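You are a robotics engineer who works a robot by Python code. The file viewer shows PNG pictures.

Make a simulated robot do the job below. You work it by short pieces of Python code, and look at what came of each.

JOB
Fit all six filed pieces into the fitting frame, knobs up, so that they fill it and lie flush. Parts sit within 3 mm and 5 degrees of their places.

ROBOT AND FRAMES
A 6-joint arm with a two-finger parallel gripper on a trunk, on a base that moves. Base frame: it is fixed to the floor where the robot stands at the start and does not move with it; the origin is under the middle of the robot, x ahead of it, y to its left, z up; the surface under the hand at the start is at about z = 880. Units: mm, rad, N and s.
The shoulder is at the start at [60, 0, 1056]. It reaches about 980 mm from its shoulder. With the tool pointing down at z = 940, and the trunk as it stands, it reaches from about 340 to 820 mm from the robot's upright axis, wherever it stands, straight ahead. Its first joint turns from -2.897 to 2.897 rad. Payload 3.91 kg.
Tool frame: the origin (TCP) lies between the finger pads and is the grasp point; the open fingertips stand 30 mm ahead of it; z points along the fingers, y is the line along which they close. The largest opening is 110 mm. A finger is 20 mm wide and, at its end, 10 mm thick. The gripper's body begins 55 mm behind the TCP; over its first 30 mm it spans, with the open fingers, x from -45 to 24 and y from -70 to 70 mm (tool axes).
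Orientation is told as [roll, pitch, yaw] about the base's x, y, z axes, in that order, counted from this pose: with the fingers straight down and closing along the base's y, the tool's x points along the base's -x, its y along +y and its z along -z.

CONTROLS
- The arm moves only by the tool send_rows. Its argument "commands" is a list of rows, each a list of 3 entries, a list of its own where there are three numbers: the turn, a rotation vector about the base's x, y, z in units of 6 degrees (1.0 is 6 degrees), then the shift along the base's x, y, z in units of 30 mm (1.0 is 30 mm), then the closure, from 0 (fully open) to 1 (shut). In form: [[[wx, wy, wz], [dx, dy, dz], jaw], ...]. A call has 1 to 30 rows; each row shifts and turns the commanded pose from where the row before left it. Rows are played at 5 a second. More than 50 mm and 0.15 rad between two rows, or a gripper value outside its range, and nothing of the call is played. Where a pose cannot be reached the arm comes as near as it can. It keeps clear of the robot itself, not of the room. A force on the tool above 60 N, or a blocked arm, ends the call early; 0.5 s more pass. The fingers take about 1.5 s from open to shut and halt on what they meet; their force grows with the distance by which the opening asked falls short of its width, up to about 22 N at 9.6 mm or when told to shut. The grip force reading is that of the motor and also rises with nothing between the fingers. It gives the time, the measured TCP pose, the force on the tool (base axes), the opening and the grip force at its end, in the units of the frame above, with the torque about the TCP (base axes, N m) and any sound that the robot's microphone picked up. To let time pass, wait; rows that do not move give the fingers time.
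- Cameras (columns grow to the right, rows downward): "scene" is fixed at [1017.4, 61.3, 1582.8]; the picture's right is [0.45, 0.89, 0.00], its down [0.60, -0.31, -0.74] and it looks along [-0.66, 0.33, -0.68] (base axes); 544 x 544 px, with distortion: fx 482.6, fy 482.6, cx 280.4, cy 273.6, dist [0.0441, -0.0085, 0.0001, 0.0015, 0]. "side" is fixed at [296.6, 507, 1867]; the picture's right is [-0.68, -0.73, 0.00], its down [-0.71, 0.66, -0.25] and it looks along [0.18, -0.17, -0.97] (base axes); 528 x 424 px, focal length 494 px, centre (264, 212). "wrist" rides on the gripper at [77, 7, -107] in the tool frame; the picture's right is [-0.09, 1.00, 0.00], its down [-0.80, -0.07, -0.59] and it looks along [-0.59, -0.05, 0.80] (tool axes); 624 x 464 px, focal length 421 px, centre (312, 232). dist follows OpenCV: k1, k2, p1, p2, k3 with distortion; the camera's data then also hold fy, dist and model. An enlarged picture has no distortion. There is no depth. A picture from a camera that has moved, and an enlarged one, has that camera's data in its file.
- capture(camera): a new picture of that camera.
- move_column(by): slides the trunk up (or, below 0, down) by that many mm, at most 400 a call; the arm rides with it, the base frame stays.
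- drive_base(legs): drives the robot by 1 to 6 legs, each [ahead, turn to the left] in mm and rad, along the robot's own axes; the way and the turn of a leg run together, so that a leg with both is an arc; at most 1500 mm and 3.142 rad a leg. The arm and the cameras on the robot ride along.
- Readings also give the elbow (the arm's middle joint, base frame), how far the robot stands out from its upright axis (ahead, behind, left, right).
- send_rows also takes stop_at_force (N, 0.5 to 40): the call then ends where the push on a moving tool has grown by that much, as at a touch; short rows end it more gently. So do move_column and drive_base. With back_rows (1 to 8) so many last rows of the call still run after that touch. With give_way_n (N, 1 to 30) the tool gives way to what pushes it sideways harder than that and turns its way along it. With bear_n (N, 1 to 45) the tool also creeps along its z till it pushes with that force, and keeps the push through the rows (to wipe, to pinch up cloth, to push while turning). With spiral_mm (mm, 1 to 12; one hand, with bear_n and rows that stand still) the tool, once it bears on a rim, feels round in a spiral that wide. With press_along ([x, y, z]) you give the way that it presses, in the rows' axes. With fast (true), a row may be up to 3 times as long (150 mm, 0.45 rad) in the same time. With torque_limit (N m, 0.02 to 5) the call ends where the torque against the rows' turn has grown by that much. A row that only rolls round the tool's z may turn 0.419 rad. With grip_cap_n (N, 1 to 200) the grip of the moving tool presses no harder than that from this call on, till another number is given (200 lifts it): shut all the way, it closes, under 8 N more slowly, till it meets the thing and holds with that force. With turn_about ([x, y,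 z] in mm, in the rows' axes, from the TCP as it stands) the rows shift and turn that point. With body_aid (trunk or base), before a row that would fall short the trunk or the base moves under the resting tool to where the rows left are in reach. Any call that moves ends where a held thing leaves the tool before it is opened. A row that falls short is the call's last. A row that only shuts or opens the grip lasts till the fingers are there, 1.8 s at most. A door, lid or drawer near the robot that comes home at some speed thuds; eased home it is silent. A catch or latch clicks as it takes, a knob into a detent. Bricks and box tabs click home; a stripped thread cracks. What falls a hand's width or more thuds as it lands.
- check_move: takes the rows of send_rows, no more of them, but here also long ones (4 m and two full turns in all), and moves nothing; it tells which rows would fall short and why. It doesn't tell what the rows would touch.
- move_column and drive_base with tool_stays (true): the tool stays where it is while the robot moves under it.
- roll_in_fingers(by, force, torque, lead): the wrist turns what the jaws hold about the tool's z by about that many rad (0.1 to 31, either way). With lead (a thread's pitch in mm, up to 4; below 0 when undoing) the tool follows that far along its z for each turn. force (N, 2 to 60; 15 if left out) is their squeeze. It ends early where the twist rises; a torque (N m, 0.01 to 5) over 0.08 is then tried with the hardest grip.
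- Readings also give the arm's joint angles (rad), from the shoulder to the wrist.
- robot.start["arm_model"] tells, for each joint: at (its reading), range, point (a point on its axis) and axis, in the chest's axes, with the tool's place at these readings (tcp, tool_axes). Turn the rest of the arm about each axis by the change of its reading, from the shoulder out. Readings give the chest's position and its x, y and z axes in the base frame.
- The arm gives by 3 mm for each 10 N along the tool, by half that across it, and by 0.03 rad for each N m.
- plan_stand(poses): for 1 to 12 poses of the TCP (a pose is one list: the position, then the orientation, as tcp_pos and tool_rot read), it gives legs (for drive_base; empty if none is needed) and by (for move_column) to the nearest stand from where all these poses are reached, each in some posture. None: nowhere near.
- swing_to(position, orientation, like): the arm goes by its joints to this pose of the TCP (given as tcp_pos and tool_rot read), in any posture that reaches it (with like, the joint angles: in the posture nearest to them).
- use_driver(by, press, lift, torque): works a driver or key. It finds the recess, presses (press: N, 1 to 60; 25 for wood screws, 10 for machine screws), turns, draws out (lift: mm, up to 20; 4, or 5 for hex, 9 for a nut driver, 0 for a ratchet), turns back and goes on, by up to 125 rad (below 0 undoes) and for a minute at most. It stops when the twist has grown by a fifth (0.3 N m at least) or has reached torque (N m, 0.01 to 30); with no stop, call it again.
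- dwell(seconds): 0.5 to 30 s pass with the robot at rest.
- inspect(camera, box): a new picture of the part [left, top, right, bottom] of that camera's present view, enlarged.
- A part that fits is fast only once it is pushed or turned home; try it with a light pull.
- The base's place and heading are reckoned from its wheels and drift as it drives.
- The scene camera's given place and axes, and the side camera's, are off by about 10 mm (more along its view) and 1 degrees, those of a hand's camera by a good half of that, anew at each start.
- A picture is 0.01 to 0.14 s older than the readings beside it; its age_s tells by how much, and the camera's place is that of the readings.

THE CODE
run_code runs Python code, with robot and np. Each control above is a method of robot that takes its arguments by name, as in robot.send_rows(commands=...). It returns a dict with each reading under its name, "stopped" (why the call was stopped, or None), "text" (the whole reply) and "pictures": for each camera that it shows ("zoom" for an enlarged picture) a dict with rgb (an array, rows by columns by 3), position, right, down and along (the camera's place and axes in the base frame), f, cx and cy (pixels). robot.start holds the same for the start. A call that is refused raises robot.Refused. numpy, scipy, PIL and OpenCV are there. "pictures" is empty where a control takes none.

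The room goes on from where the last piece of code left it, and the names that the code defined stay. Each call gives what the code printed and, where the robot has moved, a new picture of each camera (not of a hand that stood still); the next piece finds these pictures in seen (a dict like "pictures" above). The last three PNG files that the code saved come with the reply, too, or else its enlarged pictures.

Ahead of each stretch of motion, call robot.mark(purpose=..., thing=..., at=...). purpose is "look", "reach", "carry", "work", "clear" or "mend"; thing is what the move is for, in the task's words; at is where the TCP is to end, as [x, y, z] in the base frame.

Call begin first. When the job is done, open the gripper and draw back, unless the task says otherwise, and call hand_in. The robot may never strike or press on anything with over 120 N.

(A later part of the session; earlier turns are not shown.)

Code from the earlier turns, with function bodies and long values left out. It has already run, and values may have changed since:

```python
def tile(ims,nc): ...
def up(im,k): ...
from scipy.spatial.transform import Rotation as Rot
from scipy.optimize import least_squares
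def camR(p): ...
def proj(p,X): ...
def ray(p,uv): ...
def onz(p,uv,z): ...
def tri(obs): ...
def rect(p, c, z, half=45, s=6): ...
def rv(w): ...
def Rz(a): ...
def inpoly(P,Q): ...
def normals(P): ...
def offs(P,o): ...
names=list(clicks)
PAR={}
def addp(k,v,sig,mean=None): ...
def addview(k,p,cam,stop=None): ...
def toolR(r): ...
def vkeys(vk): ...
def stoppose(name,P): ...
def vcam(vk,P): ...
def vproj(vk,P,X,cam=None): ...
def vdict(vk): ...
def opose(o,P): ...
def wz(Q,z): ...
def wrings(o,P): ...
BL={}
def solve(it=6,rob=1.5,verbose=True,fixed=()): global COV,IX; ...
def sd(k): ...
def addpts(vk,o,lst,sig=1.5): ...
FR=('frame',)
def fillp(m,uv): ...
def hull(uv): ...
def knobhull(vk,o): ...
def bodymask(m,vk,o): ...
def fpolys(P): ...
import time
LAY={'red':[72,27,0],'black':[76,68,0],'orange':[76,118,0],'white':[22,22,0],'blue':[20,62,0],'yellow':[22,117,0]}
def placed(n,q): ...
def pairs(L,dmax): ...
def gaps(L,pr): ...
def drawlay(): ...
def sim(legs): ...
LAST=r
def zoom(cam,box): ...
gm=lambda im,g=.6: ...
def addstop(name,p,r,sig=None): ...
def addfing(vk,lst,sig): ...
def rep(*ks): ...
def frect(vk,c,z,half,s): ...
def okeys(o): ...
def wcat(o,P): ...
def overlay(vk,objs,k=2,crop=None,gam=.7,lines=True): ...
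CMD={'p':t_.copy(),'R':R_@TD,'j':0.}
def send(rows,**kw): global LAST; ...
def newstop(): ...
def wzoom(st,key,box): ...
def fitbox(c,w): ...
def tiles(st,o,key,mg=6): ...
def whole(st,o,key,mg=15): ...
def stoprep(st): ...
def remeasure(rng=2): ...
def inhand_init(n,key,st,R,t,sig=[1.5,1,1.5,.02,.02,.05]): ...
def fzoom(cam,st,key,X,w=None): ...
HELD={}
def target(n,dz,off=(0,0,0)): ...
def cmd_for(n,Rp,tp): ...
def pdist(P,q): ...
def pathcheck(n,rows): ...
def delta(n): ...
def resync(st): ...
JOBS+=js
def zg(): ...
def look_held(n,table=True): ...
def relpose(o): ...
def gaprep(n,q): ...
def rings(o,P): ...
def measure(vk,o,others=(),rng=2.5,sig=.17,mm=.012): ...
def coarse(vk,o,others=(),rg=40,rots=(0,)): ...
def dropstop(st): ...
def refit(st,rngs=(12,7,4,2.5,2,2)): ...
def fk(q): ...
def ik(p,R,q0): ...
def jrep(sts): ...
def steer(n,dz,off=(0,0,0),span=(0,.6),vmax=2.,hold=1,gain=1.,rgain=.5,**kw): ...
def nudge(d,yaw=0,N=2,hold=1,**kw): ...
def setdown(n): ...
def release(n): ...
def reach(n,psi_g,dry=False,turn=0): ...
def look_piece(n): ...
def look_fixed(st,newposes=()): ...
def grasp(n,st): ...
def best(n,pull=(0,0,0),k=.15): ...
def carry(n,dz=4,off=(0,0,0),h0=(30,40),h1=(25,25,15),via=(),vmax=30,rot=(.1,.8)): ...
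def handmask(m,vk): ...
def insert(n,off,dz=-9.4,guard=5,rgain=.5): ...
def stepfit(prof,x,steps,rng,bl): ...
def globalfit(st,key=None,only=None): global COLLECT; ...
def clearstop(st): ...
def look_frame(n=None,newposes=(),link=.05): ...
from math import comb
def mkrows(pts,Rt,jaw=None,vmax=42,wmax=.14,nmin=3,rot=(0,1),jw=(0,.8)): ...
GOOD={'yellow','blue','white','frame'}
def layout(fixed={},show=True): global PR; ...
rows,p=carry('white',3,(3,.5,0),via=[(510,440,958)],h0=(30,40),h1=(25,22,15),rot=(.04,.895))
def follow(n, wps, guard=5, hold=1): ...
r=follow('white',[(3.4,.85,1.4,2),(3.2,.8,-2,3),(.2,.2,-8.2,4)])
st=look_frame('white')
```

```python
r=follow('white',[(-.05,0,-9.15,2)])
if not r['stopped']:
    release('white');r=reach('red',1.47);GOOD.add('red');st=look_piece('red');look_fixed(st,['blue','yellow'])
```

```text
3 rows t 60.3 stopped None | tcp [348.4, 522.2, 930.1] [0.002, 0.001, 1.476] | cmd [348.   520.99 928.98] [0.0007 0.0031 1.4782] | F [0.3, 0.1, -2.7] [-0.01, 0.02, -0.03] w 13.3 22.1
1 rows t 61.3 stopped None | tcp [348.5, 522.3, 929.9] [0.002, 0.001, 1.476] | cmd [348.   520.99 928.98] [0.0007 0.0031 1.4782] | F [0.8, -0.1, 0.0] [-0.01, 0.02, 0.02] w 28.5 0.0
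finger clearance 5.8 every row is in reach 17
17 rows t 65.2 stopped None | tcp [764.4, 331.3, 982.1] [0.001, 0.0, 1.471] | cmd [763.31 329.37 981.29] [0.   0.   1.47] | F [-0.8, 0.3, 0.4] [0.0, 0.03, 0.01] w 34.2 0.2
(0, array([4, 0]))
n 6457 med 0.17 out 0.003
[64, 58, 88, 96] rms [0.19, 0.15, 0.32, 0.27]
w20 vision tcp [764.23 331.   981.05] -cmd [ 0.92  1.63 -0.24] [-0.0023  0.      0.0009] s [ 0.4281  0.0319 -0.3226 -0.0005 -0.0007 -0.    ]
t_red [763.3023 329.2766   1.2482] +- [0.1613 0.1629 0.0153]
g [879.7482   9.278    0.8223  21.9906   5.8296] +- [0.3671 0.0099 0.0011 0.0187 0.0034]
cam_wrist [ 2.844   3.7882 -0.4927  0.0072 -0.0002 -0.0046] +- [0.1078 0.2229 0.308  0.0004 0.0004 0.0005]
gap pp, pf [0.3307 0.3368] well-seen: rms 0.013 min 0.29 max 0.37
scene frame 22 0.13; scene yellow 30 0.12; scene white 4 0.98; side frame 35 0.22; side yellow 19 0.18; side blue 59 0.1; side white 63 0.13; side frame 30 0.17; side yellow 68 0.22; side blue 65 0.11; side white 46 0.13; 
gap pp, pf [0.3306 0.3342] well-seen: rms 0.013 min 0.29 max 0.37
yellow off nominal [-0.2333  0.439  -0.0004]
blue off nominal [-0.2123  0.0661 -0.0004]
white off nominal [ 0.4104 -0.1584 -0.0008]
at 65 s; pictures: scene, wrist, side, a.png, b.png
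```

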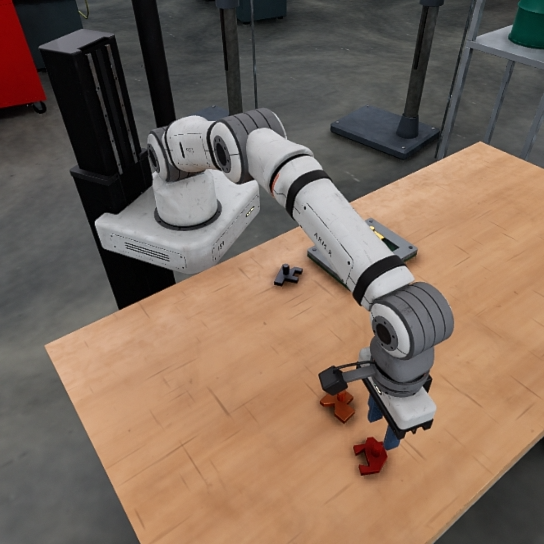

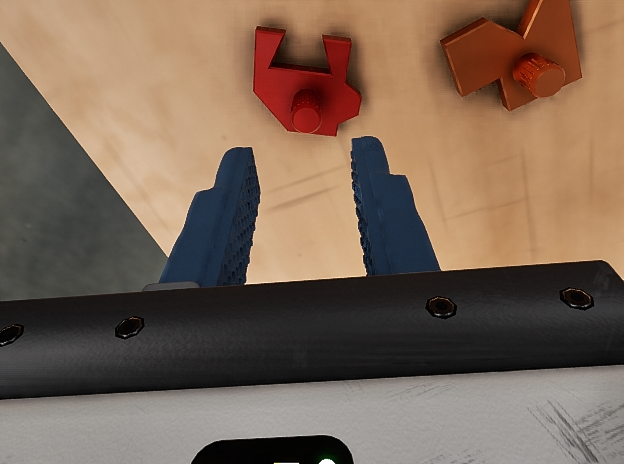

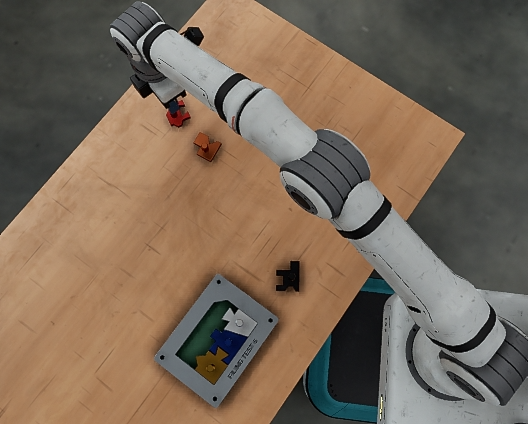

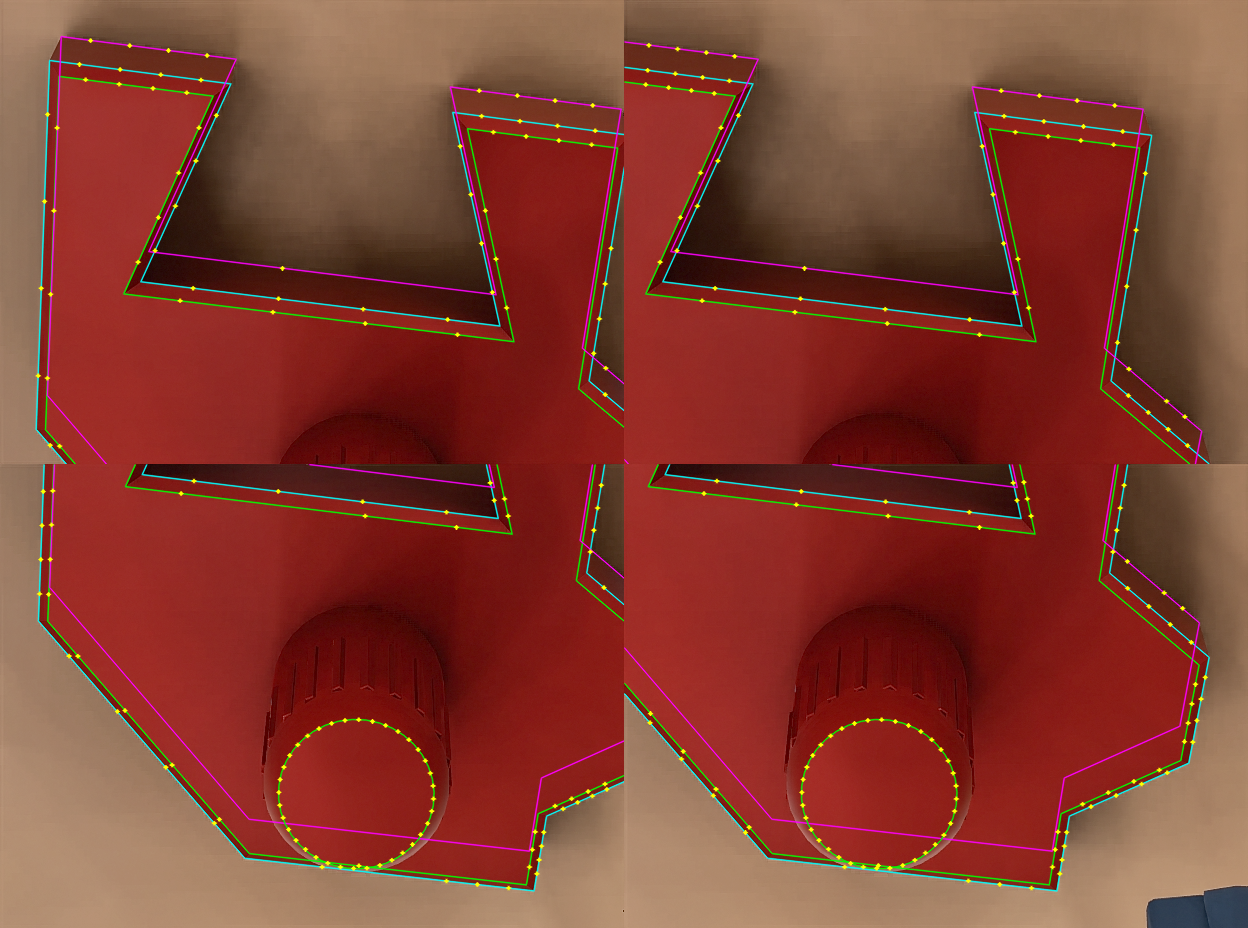

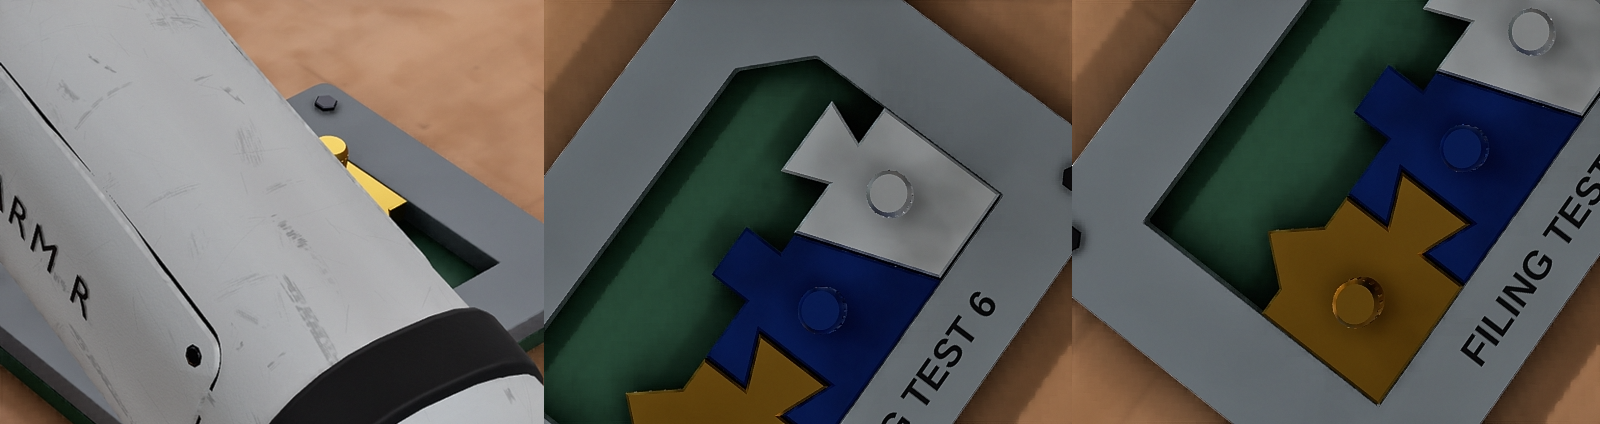

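```python
def dropview(vk):
    for k in list(BL):
        if k[0]=='e' and k[1]==vk: BL.pop(k)
    JOBS[:]=[j for j in JOBS if j[0]!=vk]
dropview(('scene',st+'fr'))
o=('orange','t_orange');js=[(k,o,()) for k in tiles(st,o,'orange')];JOBS+=js
for rng in(5,4,2.5,2): c=[measure(*j,rng=rng) for j in js];solve(1,verbose=rng==2,rob=rng-.5)
print(c,[float(BL['e',k,o][1](PAR).std().round(2)) for k,o,_ in js]);GOOD.add('orange');layout()
r=grasp('red',st);st=look_held('red');off=best('red')
rows,p=carry('red',3.5,off+[-.3,-.8,0],via=[(740,500,965),(560,540,960)],h0=(35,50),h1=(22,22,15))
print(np.c_[(CMD['p']+np.cumsum([np.array(b)*30 for a,b,c in rows],0)).round(),np.cumsum([a[2]*6 for a,b,c in rows]).round()].tolist())
```

```text
n 6993 med 0.17 out 0.001
[39, 30, 34, 48] [0.15, 0.15, 0.18, 0.21]
gap pp, pf [0.3217 0.3526] well-seen: rms 0.038 min 0.19 max 0.43
shift [ -0.571  -1.095 -59.766]
8 rows t 67.6 stopped None | tcp [760.7, 330.7, 921.0] [0.001, 0.002, 1.471] | cmd [762.74 328.28 921.53] [0.   0.   1.47] | F [1.2, 0.2, 0.4] [0.02, 0.01, 0.02] w 12.9 22.0
(np.float64(0.010000000000000009), array([16,  1]))
n 7209 med 0.16 out 0.003
[54, 46, 34, 35, 42] rms [0.19, 0.18, 0.37, 0.22, 0.2]
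w21 vision tcp [761.91 329.41 921.35] -cmd [-0.83  1.13 -0.18] [-0.0029  0.0009  0.0004] s [ 0.6515 -0.3547 -0.0381 -0.0001 -0.0003  0.0002]
h_redw21 [  0.1318   0.0267 -41.5975   0.0001  -0.0031  -0.2082] +- [0.1032 0.0834 0.3479 0.0008 0.0007 0.0142]
g [879.7747   9.2756   0.822   21.9824   5.8277] +- [0.357  0.0092 0.001  0.0179 0.0032]
cam_wrist [ 2.799   3.759  -0.4923  0.0072 -0.0002 -0.0046] +- [0.105  0.2174 0.2994 0.0004 0.0004 0.0005]
piece [761.8596 329.4215 879.749 ] [0.0007 0.     1.2622] was [763.2045 329.2987   1.2475]
best offset [0.2242 0.0341 0.0005] min gap 0.13
least clearance to knobs 11.3
23 rows; top 963.0 every row is in reach
[[763.0, 328.0, 924.0, -0.0], [763.0, 329.0, 930.0, -0.0], [762.0, 332.0, 940.0, -1.0], [758.0, 343.0, 949.0, -4.0], [750.0, 359.0, 955.0, -8.0], [737.0, 379.0, 959.0, -13.0], [720.0, 401.0, 961.0, -17.0], [699.0, 422.0, 962.0, -21.0], [676.0, 440.0, 963.0, -25.0], [652.0, 457.0, 963.0, -30.0], [626.0, 473.0, 963.0, -34.0], [600.0, 486.0, 963.0, -38.0], [573.0, 498.0, 963.0, -43.0], [545.0, 508.0, 963.0, -47.0], [516.0, 517.0, 963.0, -51.0], [488.0, 524.0, 962.0, -56.0], [460.0, 529.0, 962.0, -60.0], [437.0, 533.0, 961.0, -62.0], [418.0, 535.0, 959.0, -63.0], [403.0, 536.0, 957.0, -63.0], [395.0, 536.0, 950.0, -63.0], [395.0, 536.0, 944.0, -63.0], [395.0, 536.0, 942.0, -63.0]]
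at 68 s; pictures: scene, wrist, side, a.png
```

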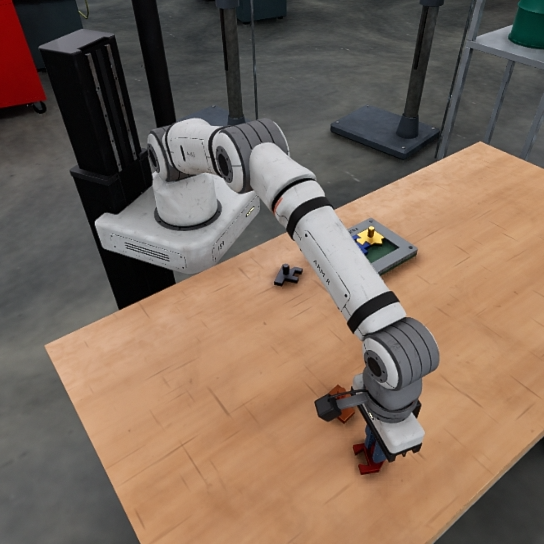

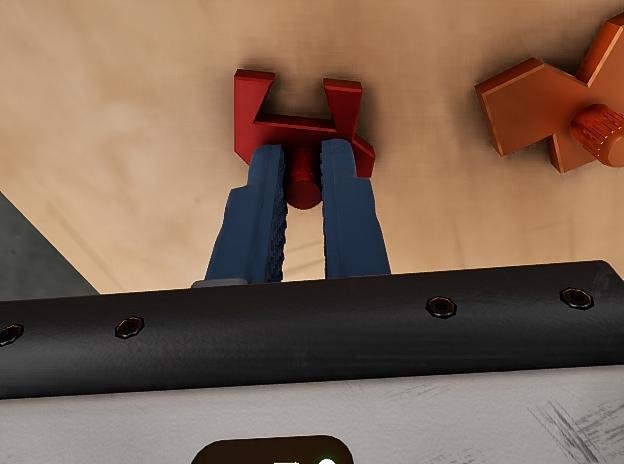

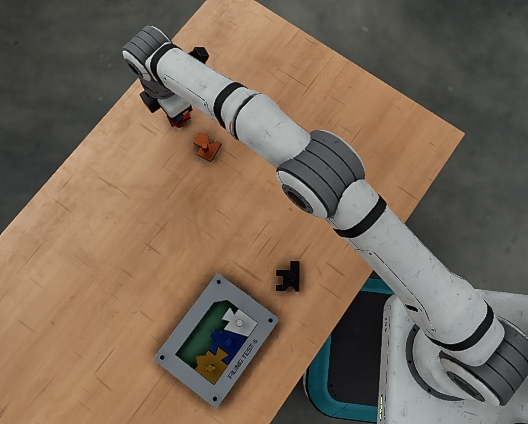

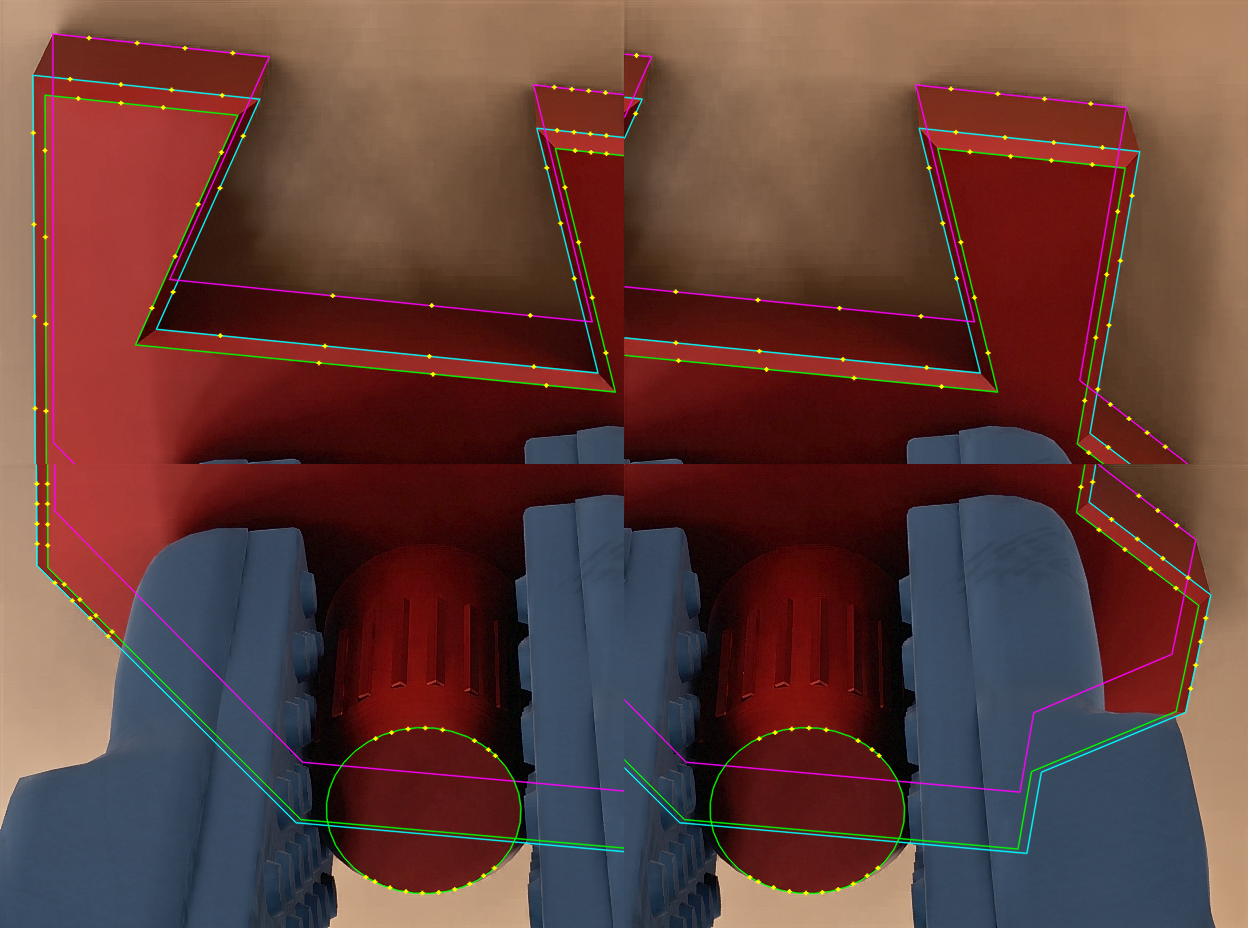

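```python
GOOD.discard('orange');layout()
robot.mark(purpose='carry',thing='red filed piece',at=[float(x) for x in p-[0,0,12.5]])
r=send(rows+[[[0,0,0],[0,0,0],1.]])
if not r['stopped']:
    t0=time.time();st=look_frame('red');jrep([st]);off=best('red');print(time.time()-t0)
```

```text
gap pp, pf [0.3302 0.3378] well-seen: rms 0.013 min 0.29 max 0.38
24 rows t 72.5 stopped None | tcp [395.3, 538.6, 942.4] [0.004, 0.001, 0.377] | cmd [394.76 536.47 941.82] [-0.0001  0.0031  0.3773] | F [0.5, 0.5, -0.7] [0.0, 0.01, -0.04] w 12.9 22.0
held moved 0.0 [0 0]
global s_w22 [-0.1768  0.4705  0.4208 -0.0008 -0.0009 -0.0008] 14.09
  frame wrist 72 0.51 0.06;  frame scene 50 0.1 0.0;  yellow wrist 98 0.33 0.0;  yellow scene 5 0.53 0.0;  blue wrist 131 0.15 0.0;  blue scene 1 3.06 1.0;  white wrist 108 0.22 0.0;  white scene 32 0.13 0.0;  red wrist 153 0.11 0.0;  red scene 25 0.19 0.0;
w22 vision tcp [394.68 538.03 942.07] -cmd [-0.08  1.56  0.25] [ 0.0042 -0.0018 -0.0016] s [-0.1729  0.3956  0.4434 -0.0003 -0.0006 -0.0004]
gap pp, pf [0.3312 0.3327] well-seen: rms 0.012 min 0.29 max 0.37
yellow off nominal [-0.266   0.4147  0.0004]
blue off nominal [-0.2013  0.0251  0.0004]
white off nominal [ 0.3871 -0.2326 -0.0001]
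in hand [  0.1718   0.0305 -41.6098  -0.      -0.0031  -0.209 ]
red HELD off nominal [ 0.2895  1.0023 -0.0005] dz 3.75 tilt [ 0.0038 -0.0025]
gaps {('white', 3): [0.22, 0.22], ('white', 4): [-0.8, -0.79], ('white', 5): [0.23, 0.23], ('white', 6): [1.53, 1.54], ('white', 7): [0.24, 0.24], ('frame', 0): [0.05, 0.09], ('frame', 1): [0.79, 0.81], ('frame', 2): [1.35, 1.36]}
change in hand [ 0.0349  0.0016  0.0101  0.      0.     -0.    ]
w22 cmd [0.0662 0.3831 2.0861 0.0008 0.6753 0.2474] vis-cmd (mrad) [-1.9 -0.4 -0.3  3.8 -3.2  0.5] read-cmd [-3.2 -3.1 -0.1  2.2 -1.3  3.6]
best offset [0.2169 0.0272 0.0013] min gap 0.14
22.88109254837036
at 73 s; pictures: scene, wrist, side, a.png, b.png
```

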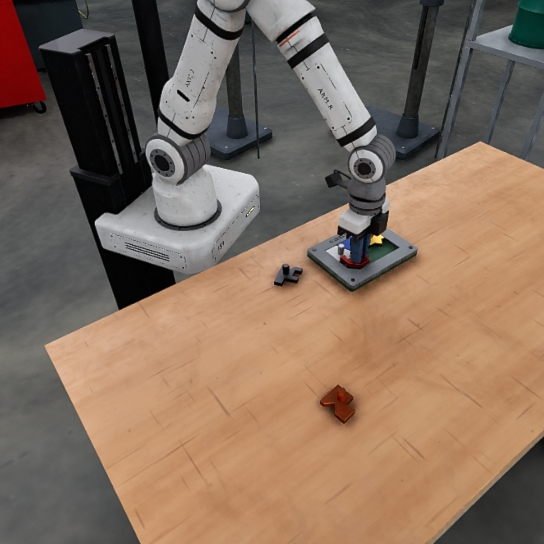

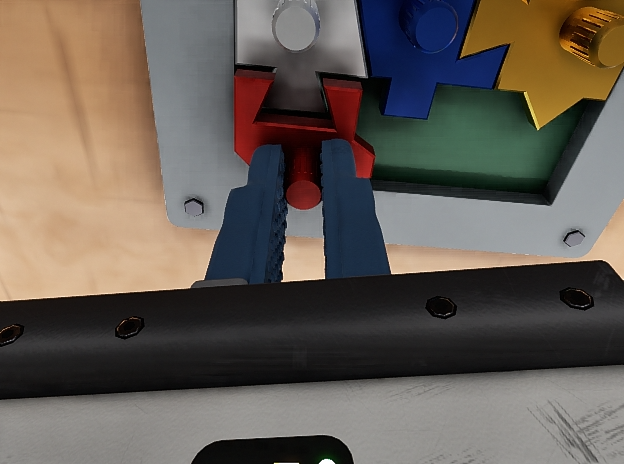

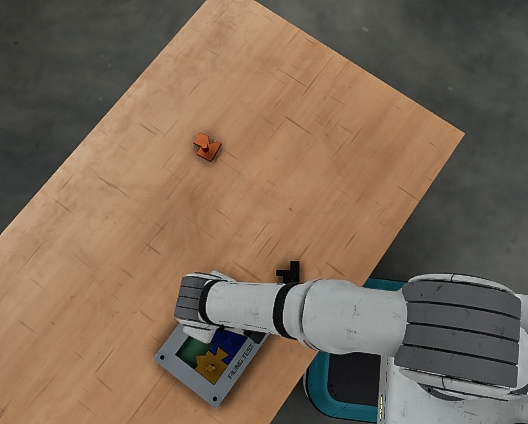

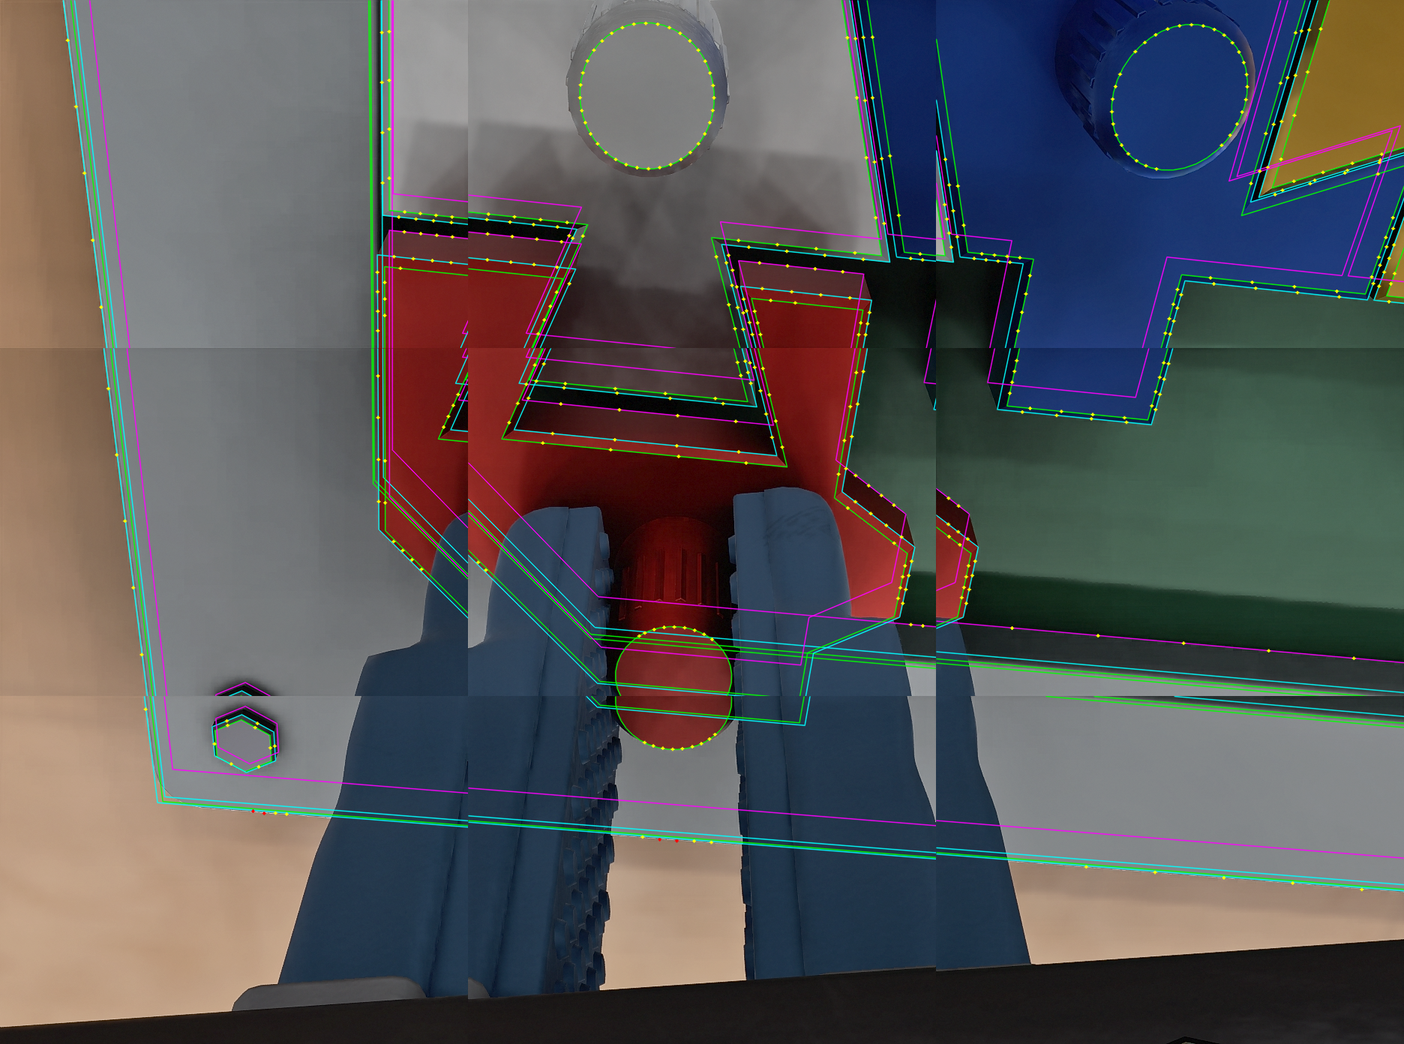

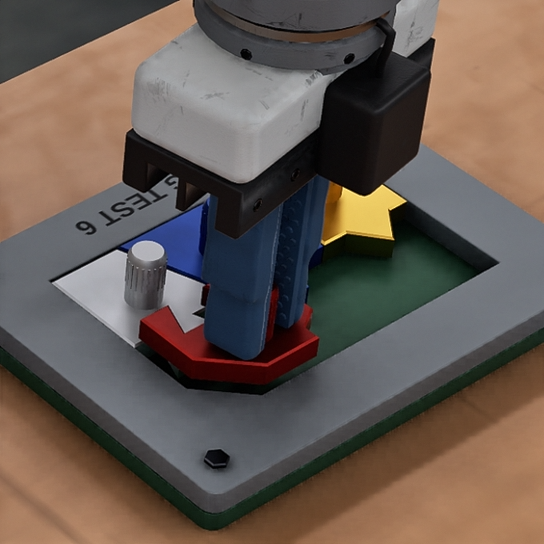

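```python
r=follow('red',[(.15,.35,.9,2)],guard=5);st=look_frame('red');jrep([st]);off=best('red')
```

```text
3 rows t 73.3 stopped None | tcp [394.4, 536.2, 939.6] [0.006, -0.002, 0.378] | cmd [394.74 535.8  938.97] [-0.0001  0.0031  0.3773] | F [-0.2, 0.7, -0.8] [0.02, -0.02, 0.0] w 12.9 22.0
held moved 0.0 [0 0]
global s_w23 [ 0.3199  0.2276 -0.477  -0.0011 -0.0006 -0.0005] 14.67
  frame wrist 74 0.36 0.04;  frame scene 46 0.1 0.0;  yellow wrist 86 0.17 0.0;  yellow scene 5 0.55 0.0;  blue wrist 131 0.04 0.0;  white wrist 88 0.13 0.0;  white scene 16 0.13 0.0;  red wrist 157 0.25 0.0;  red scene 21 0.32 0.05;
w23 vision tcp [394.92 536.26 939.43] -cmd [0.17 0.46 0.46] [ 0.0048 -0.0022 -0.0011] s [ 0.2952  0.1971 -0.4281 -0.0008 -0.0006 -0.0005]
gap pp, pf [0.3316 0.3326] well-seen: rms 0.012 min 0.29 max 0.37
yellow off nominal [-0.2701  0.4024  0.0005]
blue off nominal [-0.2093  0.0148  0.0003]
white off nominal [ 0.3836 -0.2407 -0.0001]
in hand [  0.1938   0.0319 -41.6448  -0.      -0.0032  -0.2102]
red HELD off nominal [ 0.2594 -0.7555  0.0001] dz 1.04 tilt [ 0.0043 -0.0031]
gaps {('white', 3): [0.21, 0.2], ('white', 4): [0.85, 0.86], ('white', 5): [0.21, 0.21], ('white', 6): [-0.1, -0.1], ('white', 7): [0.21, 0.21], ('frame', 0): [0.09, 0.11], ('frame', 1): [-0.43, -0.42], ('frame', 2): [-0.41, -0.41]}
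change in hand [ 0.0065  0.0025 -0.0178  0.0002 -0.0001  0.0001]
w23 cmd [0.0674 0.3878 2.0892 0.0008 0.6676 0.2462] vis-cmd (mrad) [ 0.6 -1.8  1.4  4.3 -4.2 -2.8] read-cmd [-1.4 -3.8 -0.2  2.2 -2.6 -0.2]
best offset [0.2138 0.0236 0.0014] min gap 0.14
at 73 s; pictures: scene, wrist, side, a.png, b.png
```

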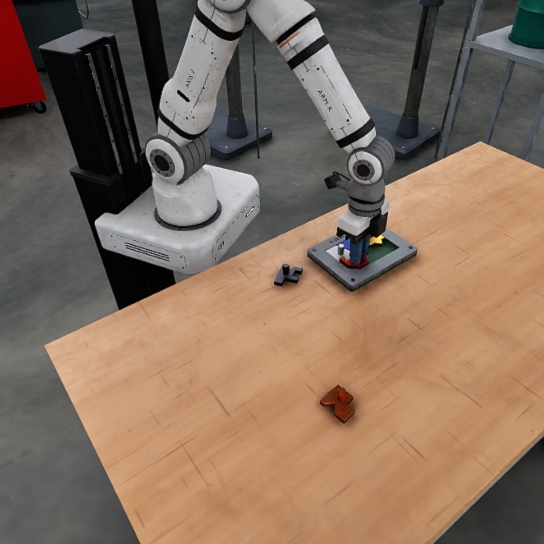

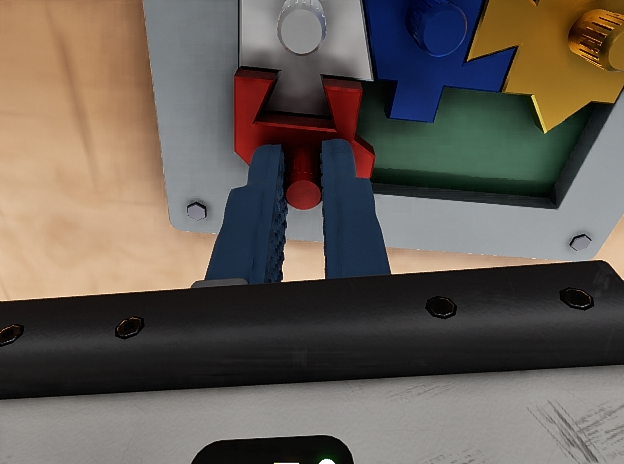

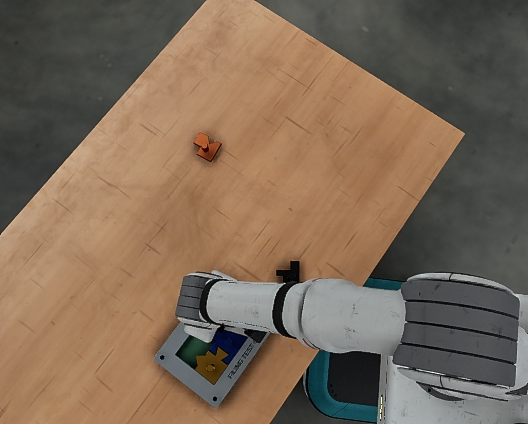

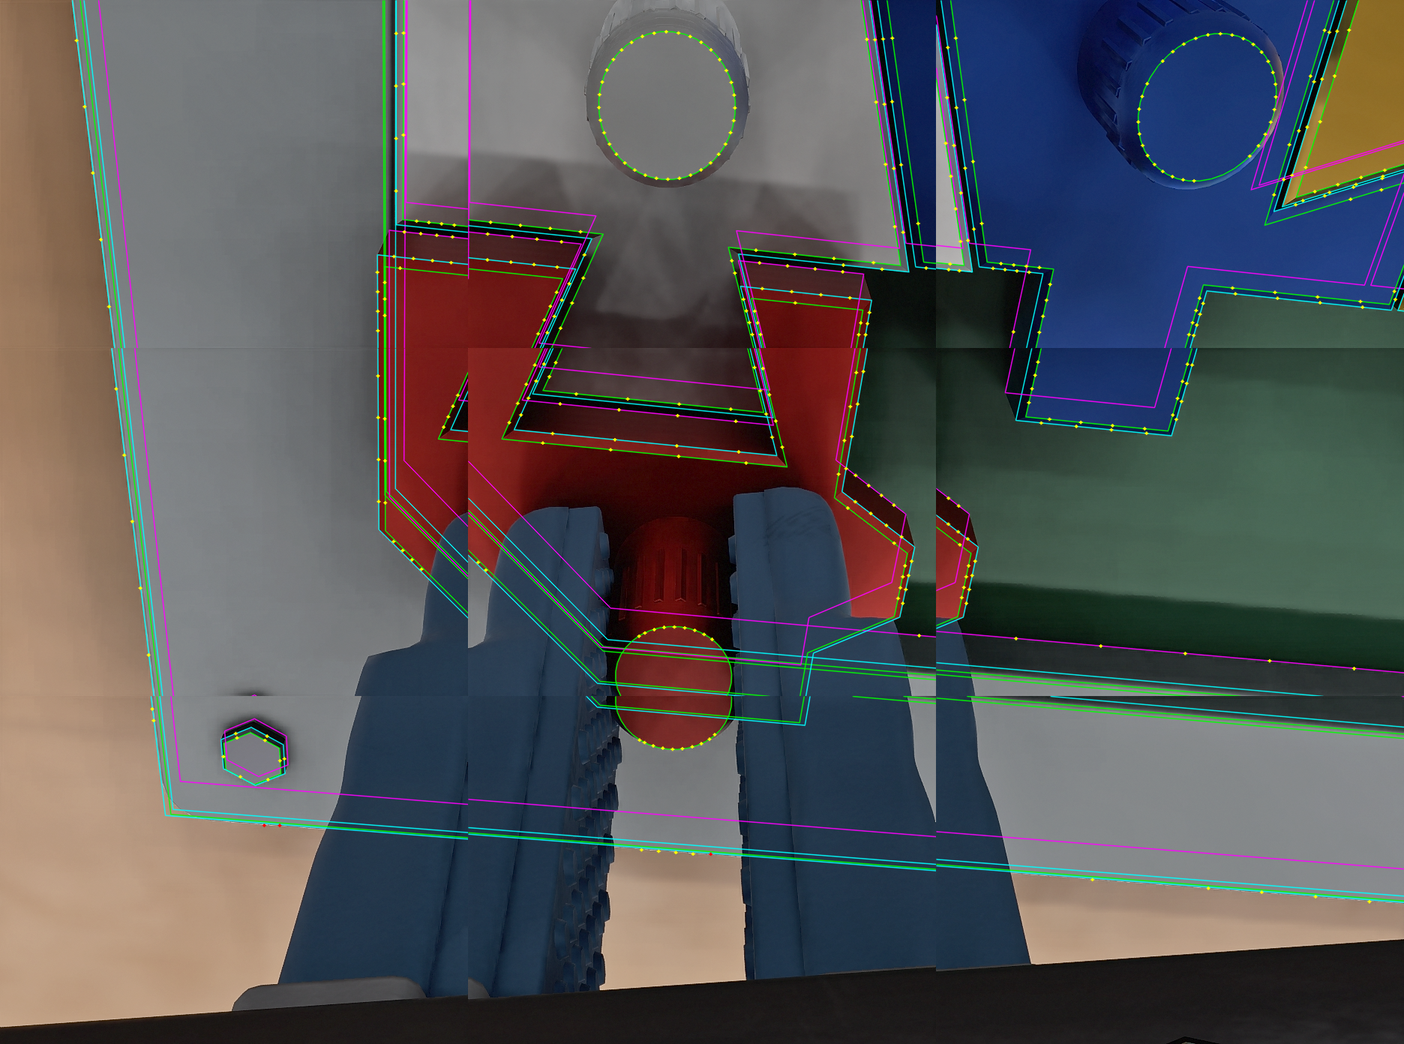

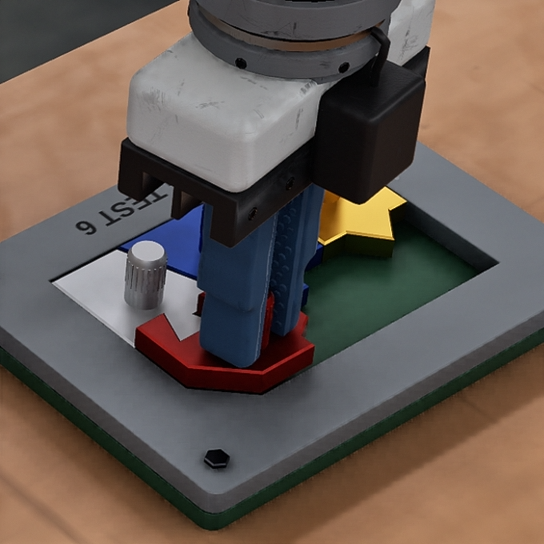

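```python
r=follow('red',[(.17,-.3,.6,1),(.17,-.25,-1.2,3),(.17,-.25,-9.4,5)],guard=5);print(r['text']);st=look_frame('red',['white']);jrep([st])
```

```text
10 rows t 75.5 stopped None | tcp [394.6, 536.6, 930.6] [0.006, 0.0, 0.378] | cmd [394.57 536.28 928.53] [-0.0001  0.0031  0.3773] | F [-0.8, -0.3, -0.8] [-0.01, -0.03, -0.04] w 12.9 22.0
time_s: 75.5
tcp_pos: [394.6, 536.6, 930.6]
tool_rot: [0.006, 0.0, 0.378]
contact_force: [-0.8, -0.3, -0.8]
wrist_torque: [-0.01, -0.03, -0.04]
width: 12.9
grip_force: 22.0
joint angles: [0.065, 0.403, 0.0, 2.096, 0.003, 0.641, 0.248]
elbow: [188.7, 385.3, 1411.3]
joints allow a turn about the tool's z of: [2.618, -3.142]
trunk travel left (down, up): [-481.0, 129.0]
robot x, y, heading: [-12.3, 236.2, 0.693]
stands out: [552.0, 260.0, 263.0, 263.0]
chest position: [-11.3, 238.2, 1055.7]
chest axes: [[0.7701, 0.638, -0.0002], [-0.638, 0.7701, 0.0], [0.0001, 0.0001, 1.0]]
held moved 0.0 [0 0]
global s_w24 [ 0.5791  0.0194 -1.4483 -0.0009 -0.0006 -0.0009] 13.7
  frame wrist 69 0.29 0.01;  frame scene 41 0.1 0.0;  yellow wrist 77 0.33 0.0;  yellow scene 2 0.54 0.0;  blue wrist 136 0.11 0.0;  white wrist 85 0.12 0.0;  white scene 8 0.26 0.0;  red wrist 141 0.3 0.01;  red scene 14 0.26 0.07;
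w24 vision tcp [394.46 536.62 929.55] -cmd [-0.11  0.34  1.02] [ 0.0043 -0.0017 -0.001 ] s [ 0.4889 -0.0379 -1.3659 -0.0005 -0.0009 -0.0015]
gap pp, pf [0.3309 0.3357] well-seen: rms 0.011 min 0.29 max 0.37
yellow off nominal [-0.2722  0.3987  0.0004]
blue off nominal [-0.2139  0.0103  0.0002]
white off nominal [ 0.2252 -0.2466 -0.0005]
in hand [  0.1892   0.0157 -41.621   -0.001   -0.0033  -0.2107]
red HELD off nominal [-0.1301 -0.3526  0.0001] dz -8.89 tilt [ 0.003  -0.0028]
gaps {('white', 3): [-0.02, -0.02], ('white', 4): [0.55, 0.55], ('white', 5): [-0.01, -0.03], ('white', 6): [0.38, 0.37], ('white', 7): [-0.03, -0.04], ('frame', 0): [0.48, 0.5], ('frame', 1): [0.14, 0.15], ('frame', 2): [-0.01, -0.01]}
change in hand [-0.0106 -0.009   0.0222 -0.0007  0.      0.    ]
w24 cmd [0.0663 0.408  2.0949 0.0008 0.6417 0.2473] vis-cmd (mrad) [ 0.4 -3.2  1.6  4.2 -2.3 -2.7] read-cmd [-1.3 -5.   1.1  2.2 -0.7  0.7]
at 76 s; pictures: scene, wrist, side, a.png, b.png
```

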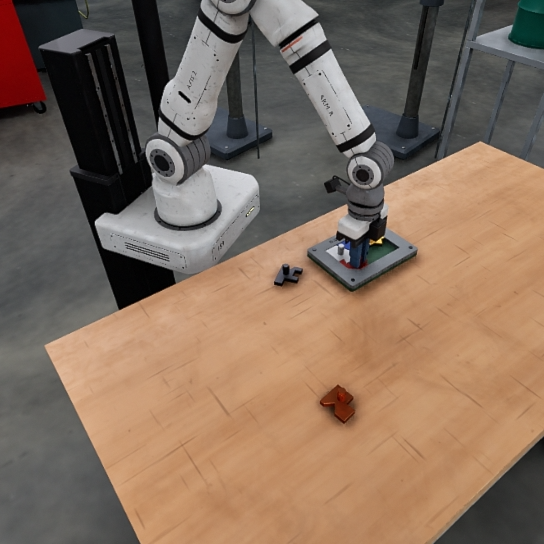

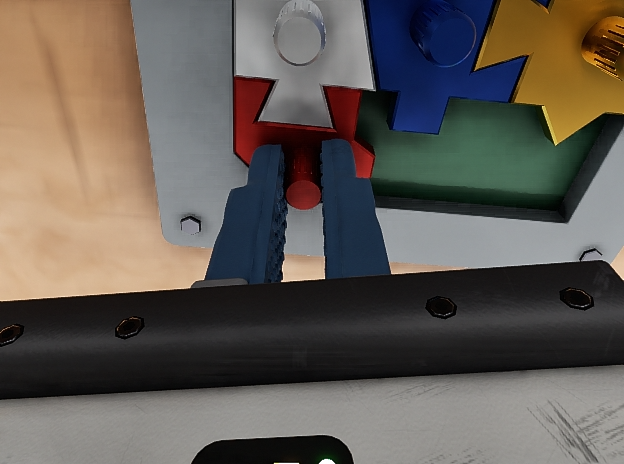

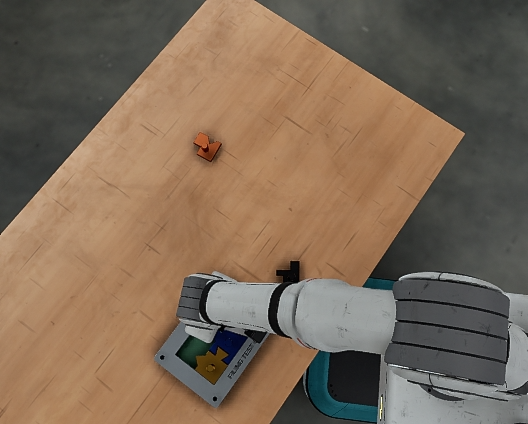

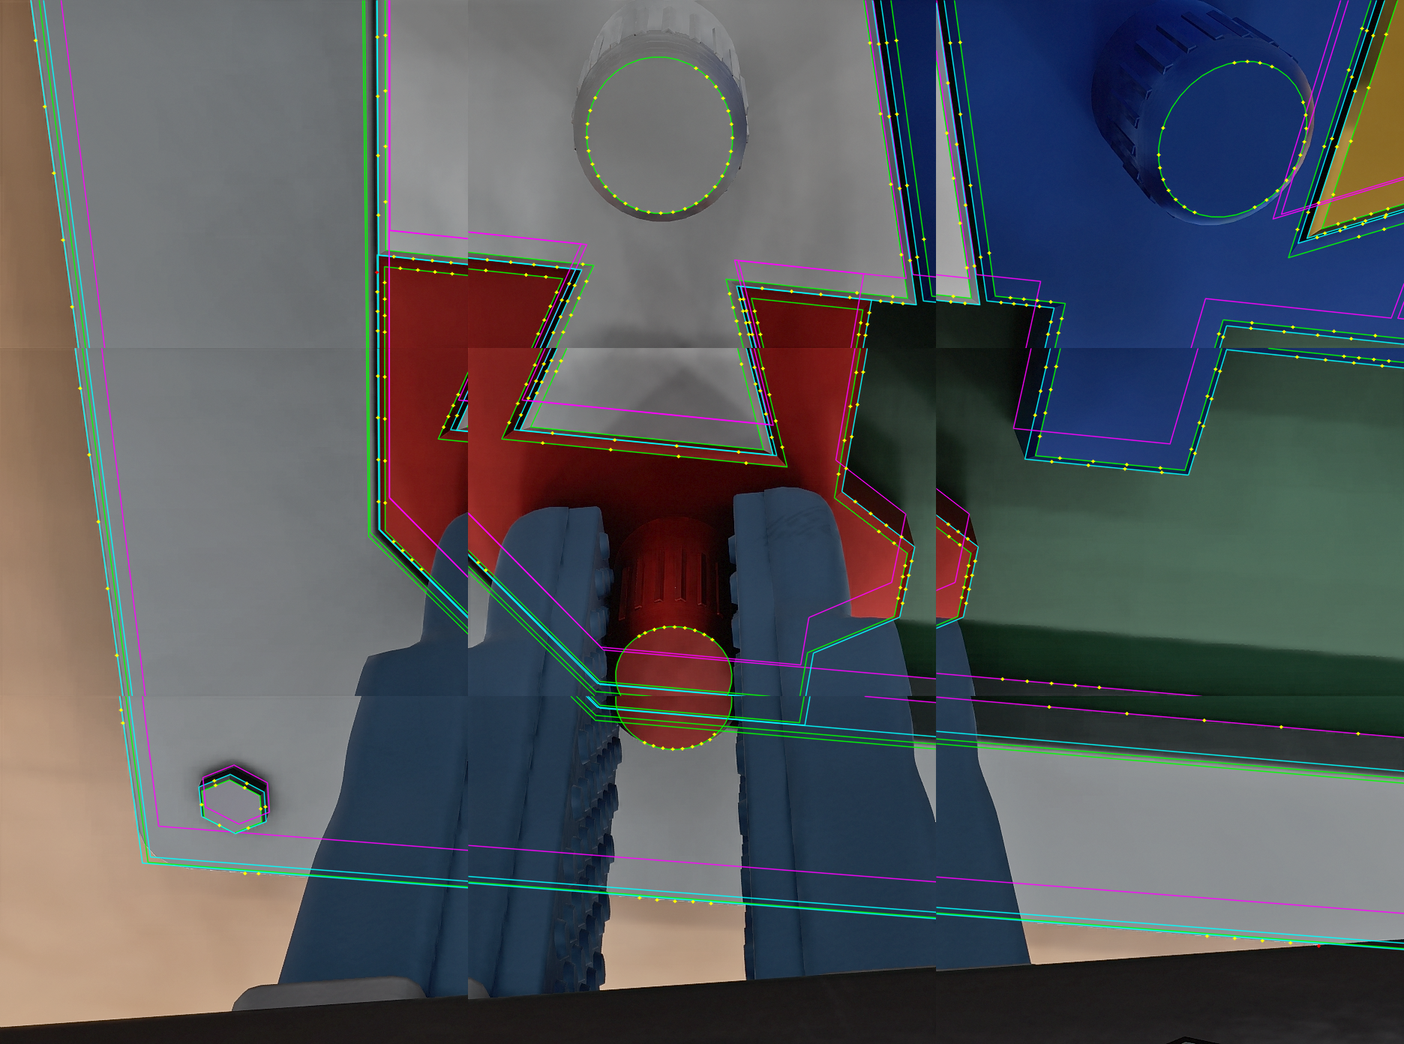

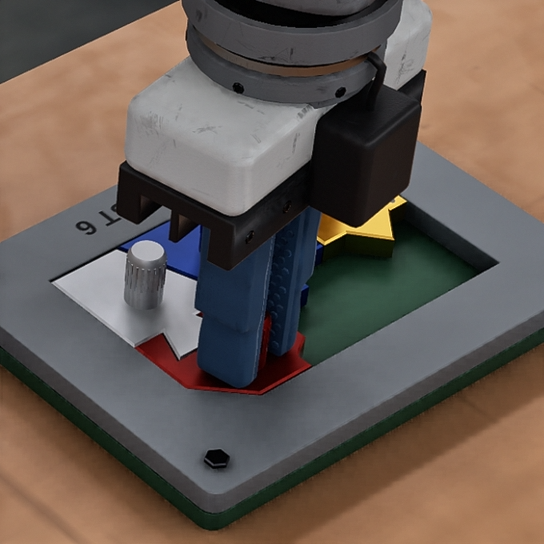

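```python
release('red');r=reach('black',-.9);GOOD.add('black');st=look_piece('black')
```

```text
1 rows t 76.1 stopped None | tcp [394.7, 536.7, 930.4] [0.006, 0.0, 0.378] | cmd [394.57 536.28 928.53] [-0.0001  0.0031  0.3773] | F [0.0, -0.3, 0.3] [0.0, 0.02, 0.02] w 27.7 0.1
finger clearance 5.9 every row is in reach 13
13 rows t 79.0 stopped None | tcp [344.9, 390.8, 983.7] [0.003, 0.004, -0.9] | cmd [343.54 390.11 981.4 ] [ 0.   0.  -0.9] | F [0.4, 0.1, 0.2] [0.03, -0.02, 0.03] w 33.7 0.1
(0, array([3, 0]))
n 9388 med 0.17 out 0.003
[89, 85, 55, 66] rms [0.27, 0.26, 0.65, 0.63]
w25 vision tcp [344.54 390.39 983.24] -cmd [1.   0.28 1.84] [0.0065 0.0005 0.0007] s [-0.2877 -0.5404 -0.5201  0.001   0.0001  0.0002]
t_black [343.5764 390.1654  -2.3578] +- [0.12   0.1158 0.014 ]
g [879.8465   9.2673   0.8225  21.9886   5.8223] +- [0.3408 0.0081 0.0008 0.0123 0.0028]
cam_wrist [ 2.8143  3.7275 -0.3927  0.0075 -0.0001 -0.0046] +- [0.0974 0.2068 0.2858 0.0003 0.0004 0.0004]
gap pp, pf [0.3361 0.3358] well-seen: rms 0.011 min 0.3 max 0.37
at 79 s; pictures: scene, wrist, side, a.png
```

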